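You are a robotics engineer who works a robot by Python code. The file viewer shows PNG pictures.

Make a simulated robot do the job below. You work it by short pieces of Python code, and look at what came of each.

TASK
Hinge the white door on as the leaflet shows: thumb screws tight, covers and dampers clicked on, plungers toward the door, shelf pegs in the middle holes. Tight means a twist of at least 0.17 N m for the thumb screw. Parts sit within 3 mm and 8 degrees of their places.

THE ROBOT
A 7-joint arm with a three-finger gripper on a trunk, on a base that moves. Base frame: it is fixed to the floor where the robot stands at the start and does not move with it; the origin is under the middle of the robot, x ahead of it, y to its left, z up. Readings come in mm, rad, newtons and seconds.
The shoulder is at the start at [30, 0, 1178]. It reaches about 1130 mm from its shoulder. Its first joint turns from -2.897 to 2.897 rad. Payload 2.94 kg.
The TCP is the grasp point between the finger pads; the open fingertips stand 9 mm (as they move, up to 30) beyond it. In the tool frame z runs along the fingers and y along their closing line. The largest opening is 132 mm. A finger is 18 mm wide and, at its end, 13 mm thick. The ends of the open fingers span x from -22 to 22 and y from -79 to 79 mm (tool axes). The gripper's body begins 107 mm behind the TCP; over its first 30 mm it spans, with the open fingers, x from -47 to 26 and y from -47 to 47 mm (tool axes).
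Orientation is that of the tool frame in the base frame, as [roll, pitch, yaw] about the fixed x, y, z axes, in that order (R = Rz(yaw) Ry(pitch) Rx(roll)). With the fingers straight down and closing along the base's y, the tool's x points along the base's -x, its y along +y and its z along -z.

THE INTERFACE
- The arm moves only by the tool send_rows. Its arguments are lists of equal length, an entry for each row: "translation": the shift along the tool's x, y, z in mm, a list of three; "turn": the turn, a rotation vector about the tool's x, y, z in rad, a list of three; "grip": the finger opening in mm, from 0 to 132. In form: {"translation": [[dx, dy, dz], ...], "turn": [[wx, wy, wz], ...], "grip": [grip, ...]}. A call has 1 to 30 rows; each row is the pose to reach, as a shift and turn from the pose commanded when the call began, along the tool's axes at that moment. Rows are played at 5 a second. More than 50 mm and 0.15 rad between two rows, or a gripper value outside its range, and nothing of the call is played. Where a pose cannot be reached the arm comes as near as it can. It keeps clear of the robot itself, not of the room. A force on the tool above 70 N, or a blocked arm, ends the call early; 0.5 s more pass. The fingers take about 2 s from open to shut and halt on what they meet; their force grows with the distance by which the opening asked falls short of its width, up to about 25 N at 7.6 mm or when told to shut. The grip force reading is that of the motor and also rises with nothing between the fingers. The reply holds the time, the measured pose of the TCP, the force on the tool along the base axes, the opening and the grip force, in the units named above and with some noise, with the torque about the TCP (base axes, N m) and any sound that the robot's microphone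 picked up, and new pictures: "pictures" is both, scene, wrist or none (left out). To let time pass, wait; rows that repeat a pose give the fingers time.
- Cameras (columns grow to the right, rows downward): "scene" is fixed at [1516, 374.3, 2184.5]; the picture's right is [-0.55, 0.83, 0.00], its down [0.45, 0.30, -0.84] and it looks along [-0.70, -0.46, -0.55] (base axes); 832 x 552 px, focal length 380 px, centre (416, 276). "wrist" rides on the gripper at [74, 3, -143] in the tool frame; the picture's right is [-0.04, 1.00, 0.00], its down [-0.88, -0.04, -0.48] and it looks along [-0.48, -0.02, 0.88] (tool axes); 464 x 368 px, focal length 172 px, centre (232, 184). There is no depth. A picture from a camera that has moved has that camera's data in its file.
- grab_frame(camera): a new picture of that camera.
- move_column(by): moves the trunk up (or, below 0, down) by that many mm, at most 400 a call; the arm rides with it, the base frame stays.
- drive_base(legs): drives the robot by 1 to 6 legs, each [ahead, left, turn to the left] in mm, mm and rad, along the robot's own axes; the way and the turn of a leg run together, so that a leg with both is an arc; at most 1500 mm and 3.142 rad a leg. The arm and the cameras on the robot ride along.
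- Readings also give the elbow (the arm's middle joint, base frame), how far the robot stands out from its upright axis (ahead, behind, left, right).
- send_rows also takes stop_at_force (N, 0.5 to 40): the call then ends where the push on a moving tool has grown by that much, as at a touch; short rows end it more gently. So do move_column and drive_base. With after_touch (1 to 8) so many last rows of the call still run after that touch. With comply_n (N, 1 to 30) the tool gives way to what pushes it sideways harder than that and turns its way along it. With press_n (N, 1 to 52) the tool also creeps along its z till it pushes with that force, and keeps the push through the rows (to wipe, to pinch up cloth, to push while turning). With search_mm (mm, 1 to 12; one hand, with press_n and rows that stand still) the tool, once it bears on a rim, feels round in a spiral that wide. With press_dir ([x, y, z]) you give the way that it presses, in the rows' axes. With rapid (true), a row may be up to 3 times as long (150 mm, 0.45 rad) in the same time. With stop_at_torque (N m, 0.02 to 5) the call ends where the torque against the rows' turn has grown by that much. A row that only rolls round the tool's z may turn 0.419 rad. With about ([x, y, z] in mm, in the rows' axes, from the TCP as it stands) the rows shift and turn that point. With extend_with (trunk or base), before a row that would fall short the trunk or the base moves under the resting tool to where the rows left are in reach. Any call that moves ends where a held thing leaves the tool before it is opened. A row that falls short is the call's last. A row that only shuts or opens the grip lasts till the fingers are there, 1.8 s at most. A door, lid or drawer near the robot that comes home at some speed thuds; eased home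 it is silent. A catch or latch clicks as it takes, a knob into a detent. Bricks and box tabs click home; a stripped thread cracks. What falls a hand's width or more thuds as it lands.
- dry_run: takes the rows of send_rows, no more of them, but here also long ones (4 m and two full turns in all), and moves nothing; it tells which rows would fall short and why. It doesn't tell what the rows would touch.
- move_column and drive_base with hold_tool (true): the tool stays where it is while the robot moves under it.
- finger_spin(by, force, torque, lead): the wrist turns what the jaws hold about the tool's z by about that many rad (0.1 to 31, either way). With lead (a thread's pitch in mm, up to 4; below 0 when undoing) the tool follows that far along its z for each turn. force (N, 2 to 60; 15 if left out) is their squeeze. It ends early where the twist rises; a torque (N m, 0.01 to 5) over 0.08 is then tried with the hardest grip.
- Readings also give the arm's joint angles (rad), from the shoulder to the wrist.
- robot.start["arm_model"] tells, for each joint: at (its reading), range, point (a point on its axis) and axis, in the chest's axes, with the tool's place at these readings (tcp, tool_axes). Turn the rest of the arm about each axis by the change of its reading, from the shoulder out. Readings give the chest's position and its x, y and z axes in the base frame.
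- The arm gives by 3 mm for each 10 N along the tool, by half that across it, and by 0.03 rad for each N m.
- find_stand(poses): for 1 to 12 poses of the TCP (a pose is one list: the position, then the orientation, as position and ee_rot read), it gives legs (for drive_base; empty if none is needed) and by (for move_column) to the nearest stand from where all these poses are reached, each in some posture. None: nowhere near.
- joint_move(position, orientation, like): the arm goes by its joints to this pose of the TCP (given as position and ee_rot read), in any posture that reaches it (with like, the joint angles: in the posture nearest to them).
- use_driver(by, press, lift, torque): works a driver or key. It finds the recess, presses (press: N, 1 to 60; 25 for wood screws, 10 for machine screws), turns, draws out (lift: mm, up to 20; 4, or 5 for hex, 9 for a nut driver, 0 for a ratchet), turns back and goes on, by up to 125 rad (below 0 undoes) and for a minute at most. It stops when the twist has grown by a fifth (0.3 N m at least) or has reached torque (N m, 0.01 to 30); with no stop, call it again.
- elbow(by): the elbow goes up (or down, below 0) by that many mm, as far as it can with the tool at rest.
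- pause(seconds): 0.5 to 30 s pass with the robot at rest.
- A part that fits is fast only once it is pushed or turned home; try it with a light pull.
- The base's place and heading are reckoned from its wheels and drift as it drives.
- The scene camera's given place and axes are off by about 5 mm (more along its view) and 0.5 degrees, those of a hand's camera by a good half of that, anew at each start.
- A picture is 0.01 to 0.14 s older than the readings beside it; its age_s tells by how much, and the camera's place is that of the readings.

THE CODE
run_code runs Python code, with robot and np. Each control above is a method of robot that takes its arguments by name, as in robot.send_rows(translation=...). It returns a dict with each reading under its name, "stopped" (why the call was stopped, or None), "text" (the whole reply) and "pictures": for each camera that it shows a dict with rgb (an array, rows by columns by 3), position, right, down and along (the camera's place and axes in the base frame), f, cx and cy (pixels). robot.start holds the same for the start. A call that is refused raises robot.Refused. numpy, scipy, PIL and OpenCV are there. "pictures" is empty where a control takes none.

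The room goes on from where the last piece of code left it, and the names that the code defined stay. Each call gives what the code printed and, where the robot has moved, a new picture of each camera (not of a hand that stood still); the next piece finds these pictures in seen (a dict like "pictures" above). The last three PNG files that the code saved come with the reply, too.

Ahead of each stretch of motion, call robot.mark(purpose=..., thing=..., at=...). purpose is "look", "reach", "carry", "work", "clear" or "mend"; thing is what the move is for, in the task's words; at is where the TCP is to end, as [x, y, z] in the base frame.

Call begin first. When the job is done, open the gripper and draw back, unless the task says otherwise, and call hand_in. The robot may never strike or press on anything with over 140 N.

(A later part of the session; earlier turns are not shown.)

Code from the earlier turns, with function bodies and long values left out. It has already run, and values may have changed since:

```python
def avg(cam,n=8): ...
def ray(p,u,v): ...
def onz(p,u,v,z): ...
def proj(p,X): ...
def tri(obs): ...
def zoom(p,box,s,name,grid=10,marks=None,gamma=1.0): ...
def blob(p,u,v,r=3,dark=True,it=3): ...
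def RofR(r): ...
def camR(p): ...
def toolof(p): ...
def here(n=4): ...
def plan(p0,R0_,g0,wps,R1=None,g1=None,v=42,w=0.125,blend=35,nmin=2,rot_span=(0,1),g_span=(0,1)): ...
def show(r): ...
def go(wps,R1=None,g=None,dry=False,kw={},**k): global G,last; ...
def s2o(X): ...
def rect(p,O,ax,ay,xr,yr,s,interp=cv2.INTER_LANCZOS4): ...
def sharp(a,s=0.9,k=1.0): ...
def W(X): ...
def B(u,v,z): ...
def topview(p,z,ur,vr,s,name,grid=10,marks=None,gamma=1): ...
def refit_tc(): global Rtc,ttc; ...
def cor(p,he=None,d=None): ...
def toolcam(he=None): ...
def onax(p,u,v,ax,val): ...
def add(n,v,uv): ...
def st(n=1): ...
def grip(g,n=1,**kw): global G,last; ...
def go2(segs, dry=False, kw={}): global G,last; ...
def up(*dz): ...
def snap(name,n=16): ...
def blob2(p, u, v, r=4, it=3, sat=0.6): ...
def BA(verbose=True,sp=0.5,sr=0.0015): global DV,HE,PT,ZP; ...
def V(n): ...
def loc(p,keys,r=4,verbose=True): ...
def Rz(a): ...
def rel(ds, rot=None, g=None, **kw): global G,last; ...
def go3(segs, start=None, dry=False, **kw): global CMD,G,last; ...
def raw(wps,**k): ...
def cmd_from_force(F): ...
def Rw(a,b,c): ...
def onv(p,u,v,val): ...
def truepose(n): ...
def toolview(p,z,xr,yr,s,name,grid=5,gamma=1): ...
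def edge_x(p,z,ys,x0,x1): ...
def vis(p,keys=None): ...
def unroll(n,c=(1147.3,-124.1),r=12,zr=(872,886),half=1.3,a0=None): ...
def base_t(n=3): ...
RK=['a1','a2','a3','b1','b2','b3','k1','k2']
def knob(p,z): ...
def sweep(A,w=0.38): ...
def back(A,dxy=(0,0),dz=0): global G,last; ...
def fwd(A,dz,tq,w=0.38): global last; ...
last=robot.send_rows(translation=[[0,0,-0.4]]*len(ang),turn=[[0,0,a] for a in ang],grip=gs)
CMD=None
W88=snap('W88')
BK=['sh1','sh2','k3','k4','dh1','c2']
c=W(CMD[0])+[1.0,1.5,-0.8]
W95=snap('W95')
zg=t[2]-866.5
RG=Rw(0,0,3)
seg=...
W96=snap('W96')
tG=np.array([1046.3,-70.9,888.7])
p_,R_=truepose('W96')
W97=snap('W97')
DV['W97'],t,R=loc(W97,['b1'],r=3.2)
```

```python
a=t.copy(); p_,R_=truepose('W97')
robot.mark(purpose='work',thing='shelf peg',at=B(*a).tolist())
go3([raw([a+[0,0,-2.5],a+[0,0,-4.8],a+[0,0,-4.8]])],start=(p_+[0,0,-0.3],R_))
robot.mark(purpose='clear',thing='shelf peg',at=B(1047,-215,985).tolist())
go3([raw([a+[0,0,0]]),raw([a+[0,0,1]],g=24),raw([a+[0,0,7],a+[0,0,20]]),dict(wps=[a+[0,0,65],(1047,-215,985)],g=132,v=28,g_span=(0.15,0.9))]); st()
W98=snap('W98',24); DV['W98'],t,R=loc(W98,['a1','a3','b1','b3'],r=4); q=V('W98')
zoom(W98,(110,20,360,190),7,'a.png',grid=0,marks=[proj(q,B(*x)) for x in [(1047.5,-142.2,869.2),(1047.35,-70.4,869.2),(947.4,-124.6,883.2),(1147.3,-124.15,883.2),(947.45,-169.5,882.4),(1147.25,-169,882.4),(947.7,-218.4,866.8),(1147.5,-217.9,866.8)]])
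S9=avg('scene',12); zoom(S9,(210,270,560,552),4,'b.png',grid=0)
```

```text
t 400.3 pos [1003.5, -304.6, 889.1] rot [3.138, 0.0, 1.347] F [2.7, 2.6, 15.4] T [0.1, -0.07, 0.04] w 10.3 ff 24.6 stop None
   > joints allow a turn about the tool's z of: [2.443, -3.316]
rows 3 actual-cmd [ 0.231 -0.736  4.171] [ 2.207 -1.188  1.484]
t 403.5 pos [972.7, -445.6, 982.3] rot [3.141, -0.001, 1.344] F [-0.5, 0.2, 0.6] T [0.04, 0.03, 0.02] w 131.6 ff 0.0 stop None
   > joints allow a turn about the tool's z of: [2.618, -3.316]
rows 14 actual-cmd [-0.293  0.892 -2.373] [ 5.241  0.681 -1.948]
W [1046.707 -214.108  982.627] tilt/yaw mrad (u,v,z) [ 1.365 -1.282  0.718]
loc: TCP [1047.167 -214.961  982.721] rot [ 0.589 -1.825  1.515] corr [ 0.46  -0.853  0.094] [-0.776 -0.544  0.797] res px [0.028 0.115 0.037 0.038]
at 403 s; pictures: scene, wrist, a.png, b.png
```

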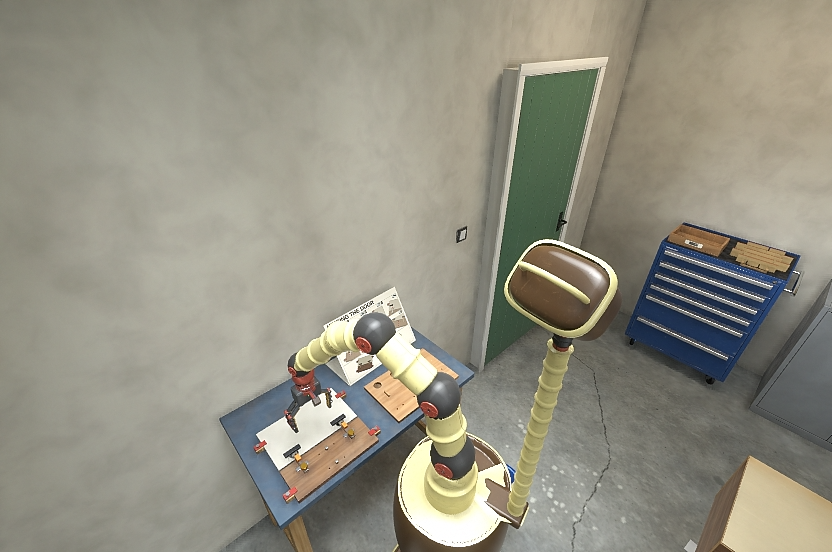

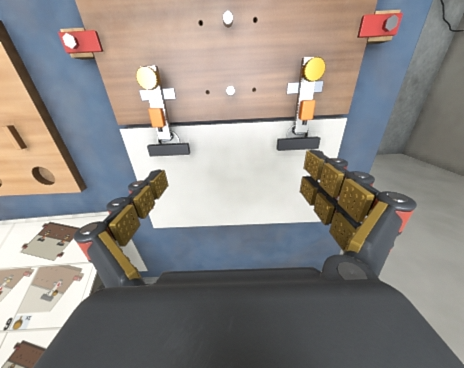

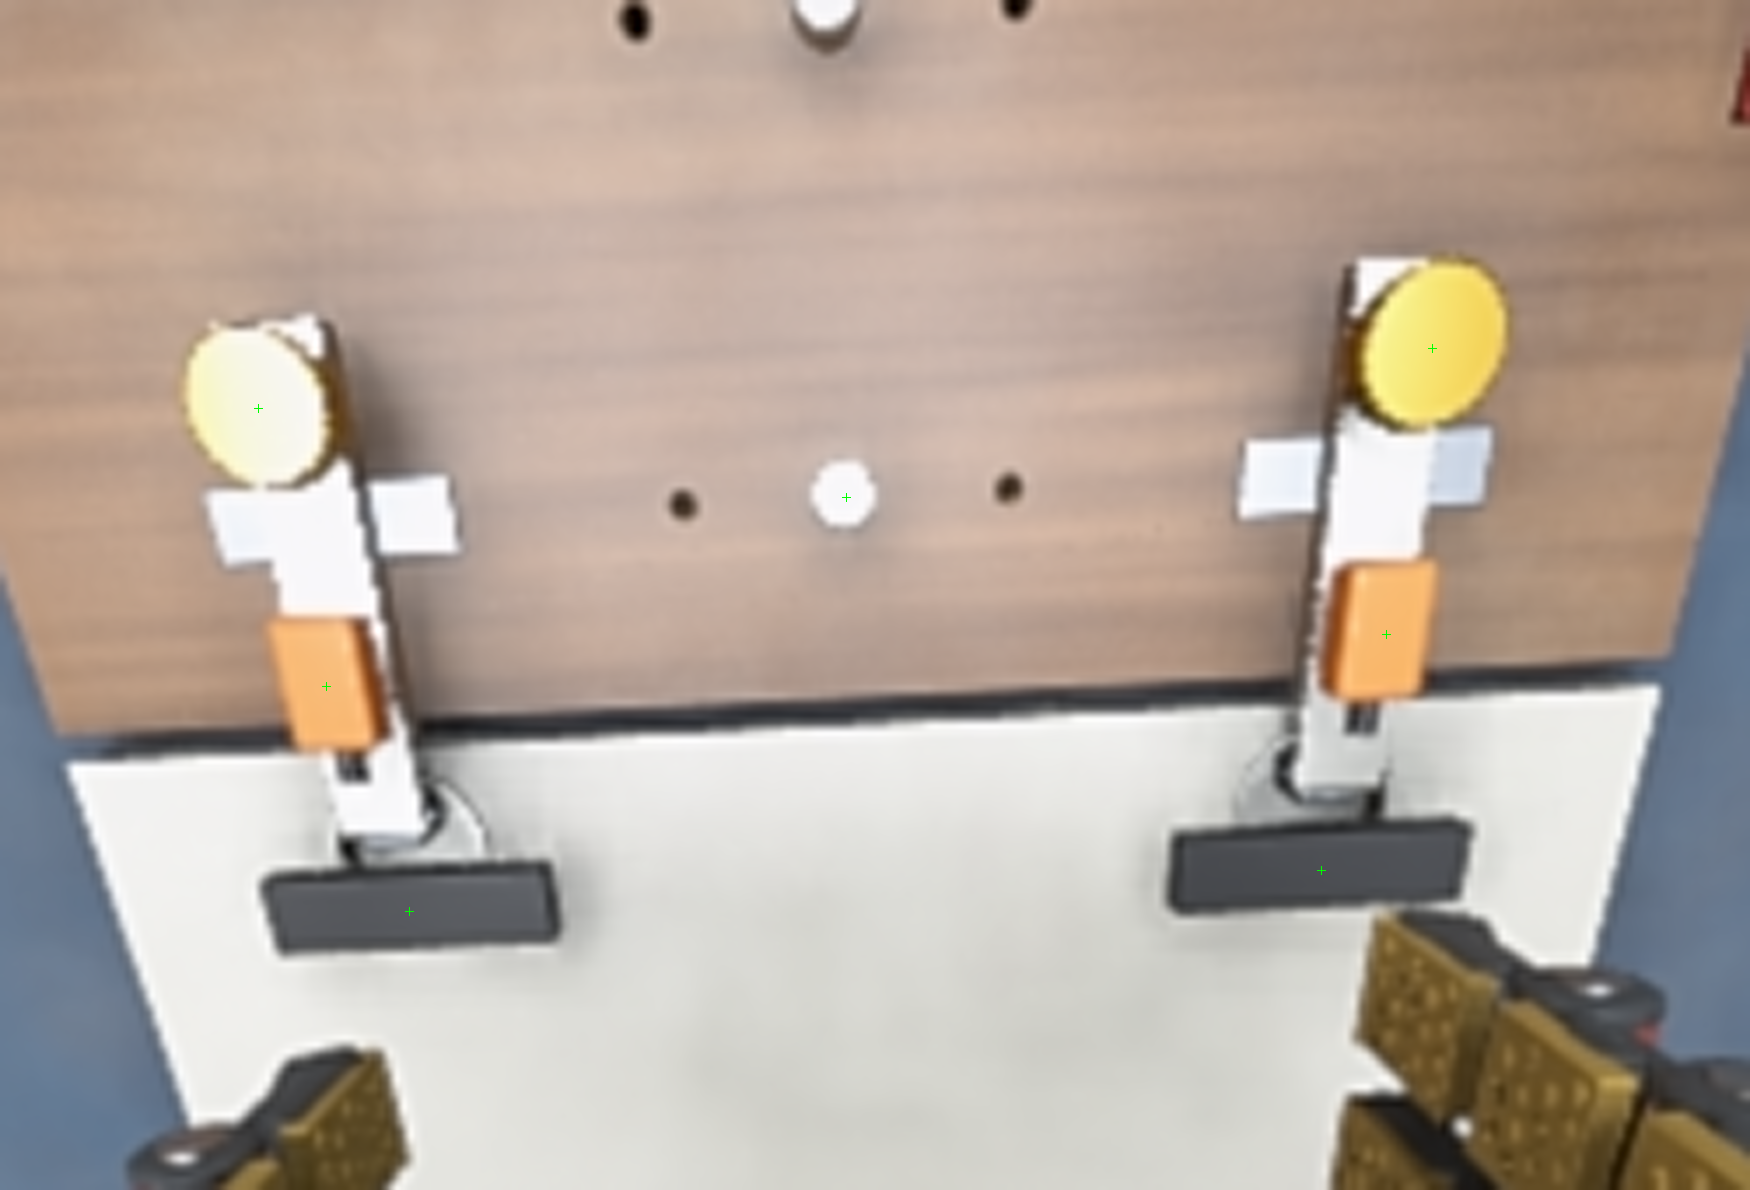

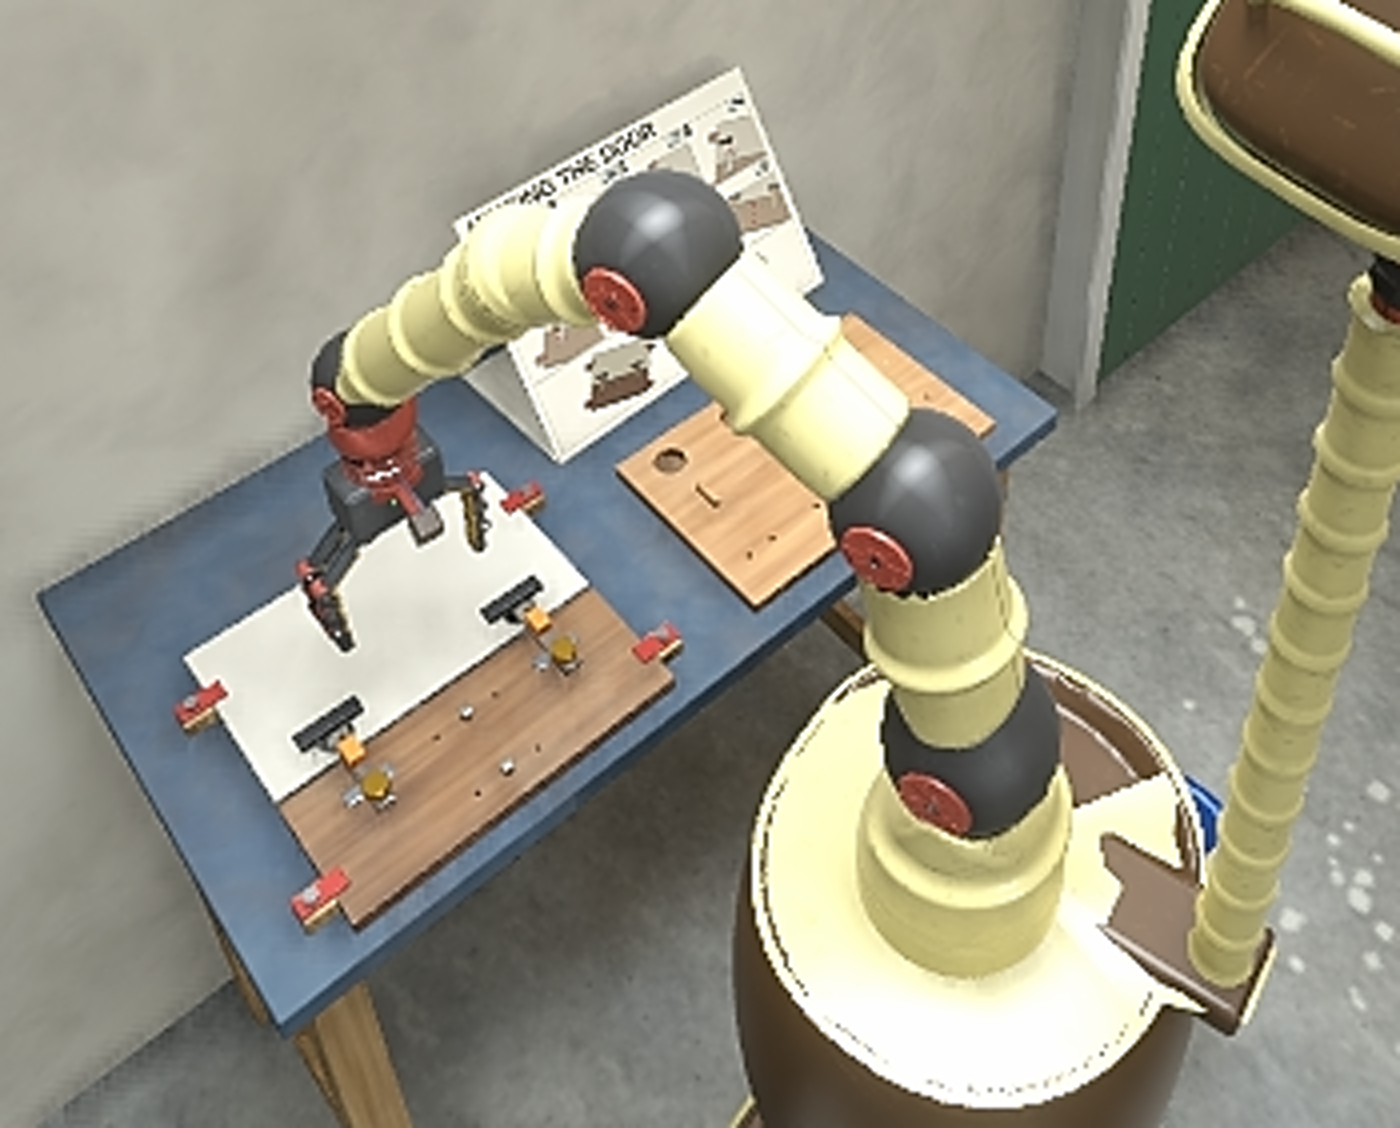

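Request:
hand_in()

```text
Handed in.
```

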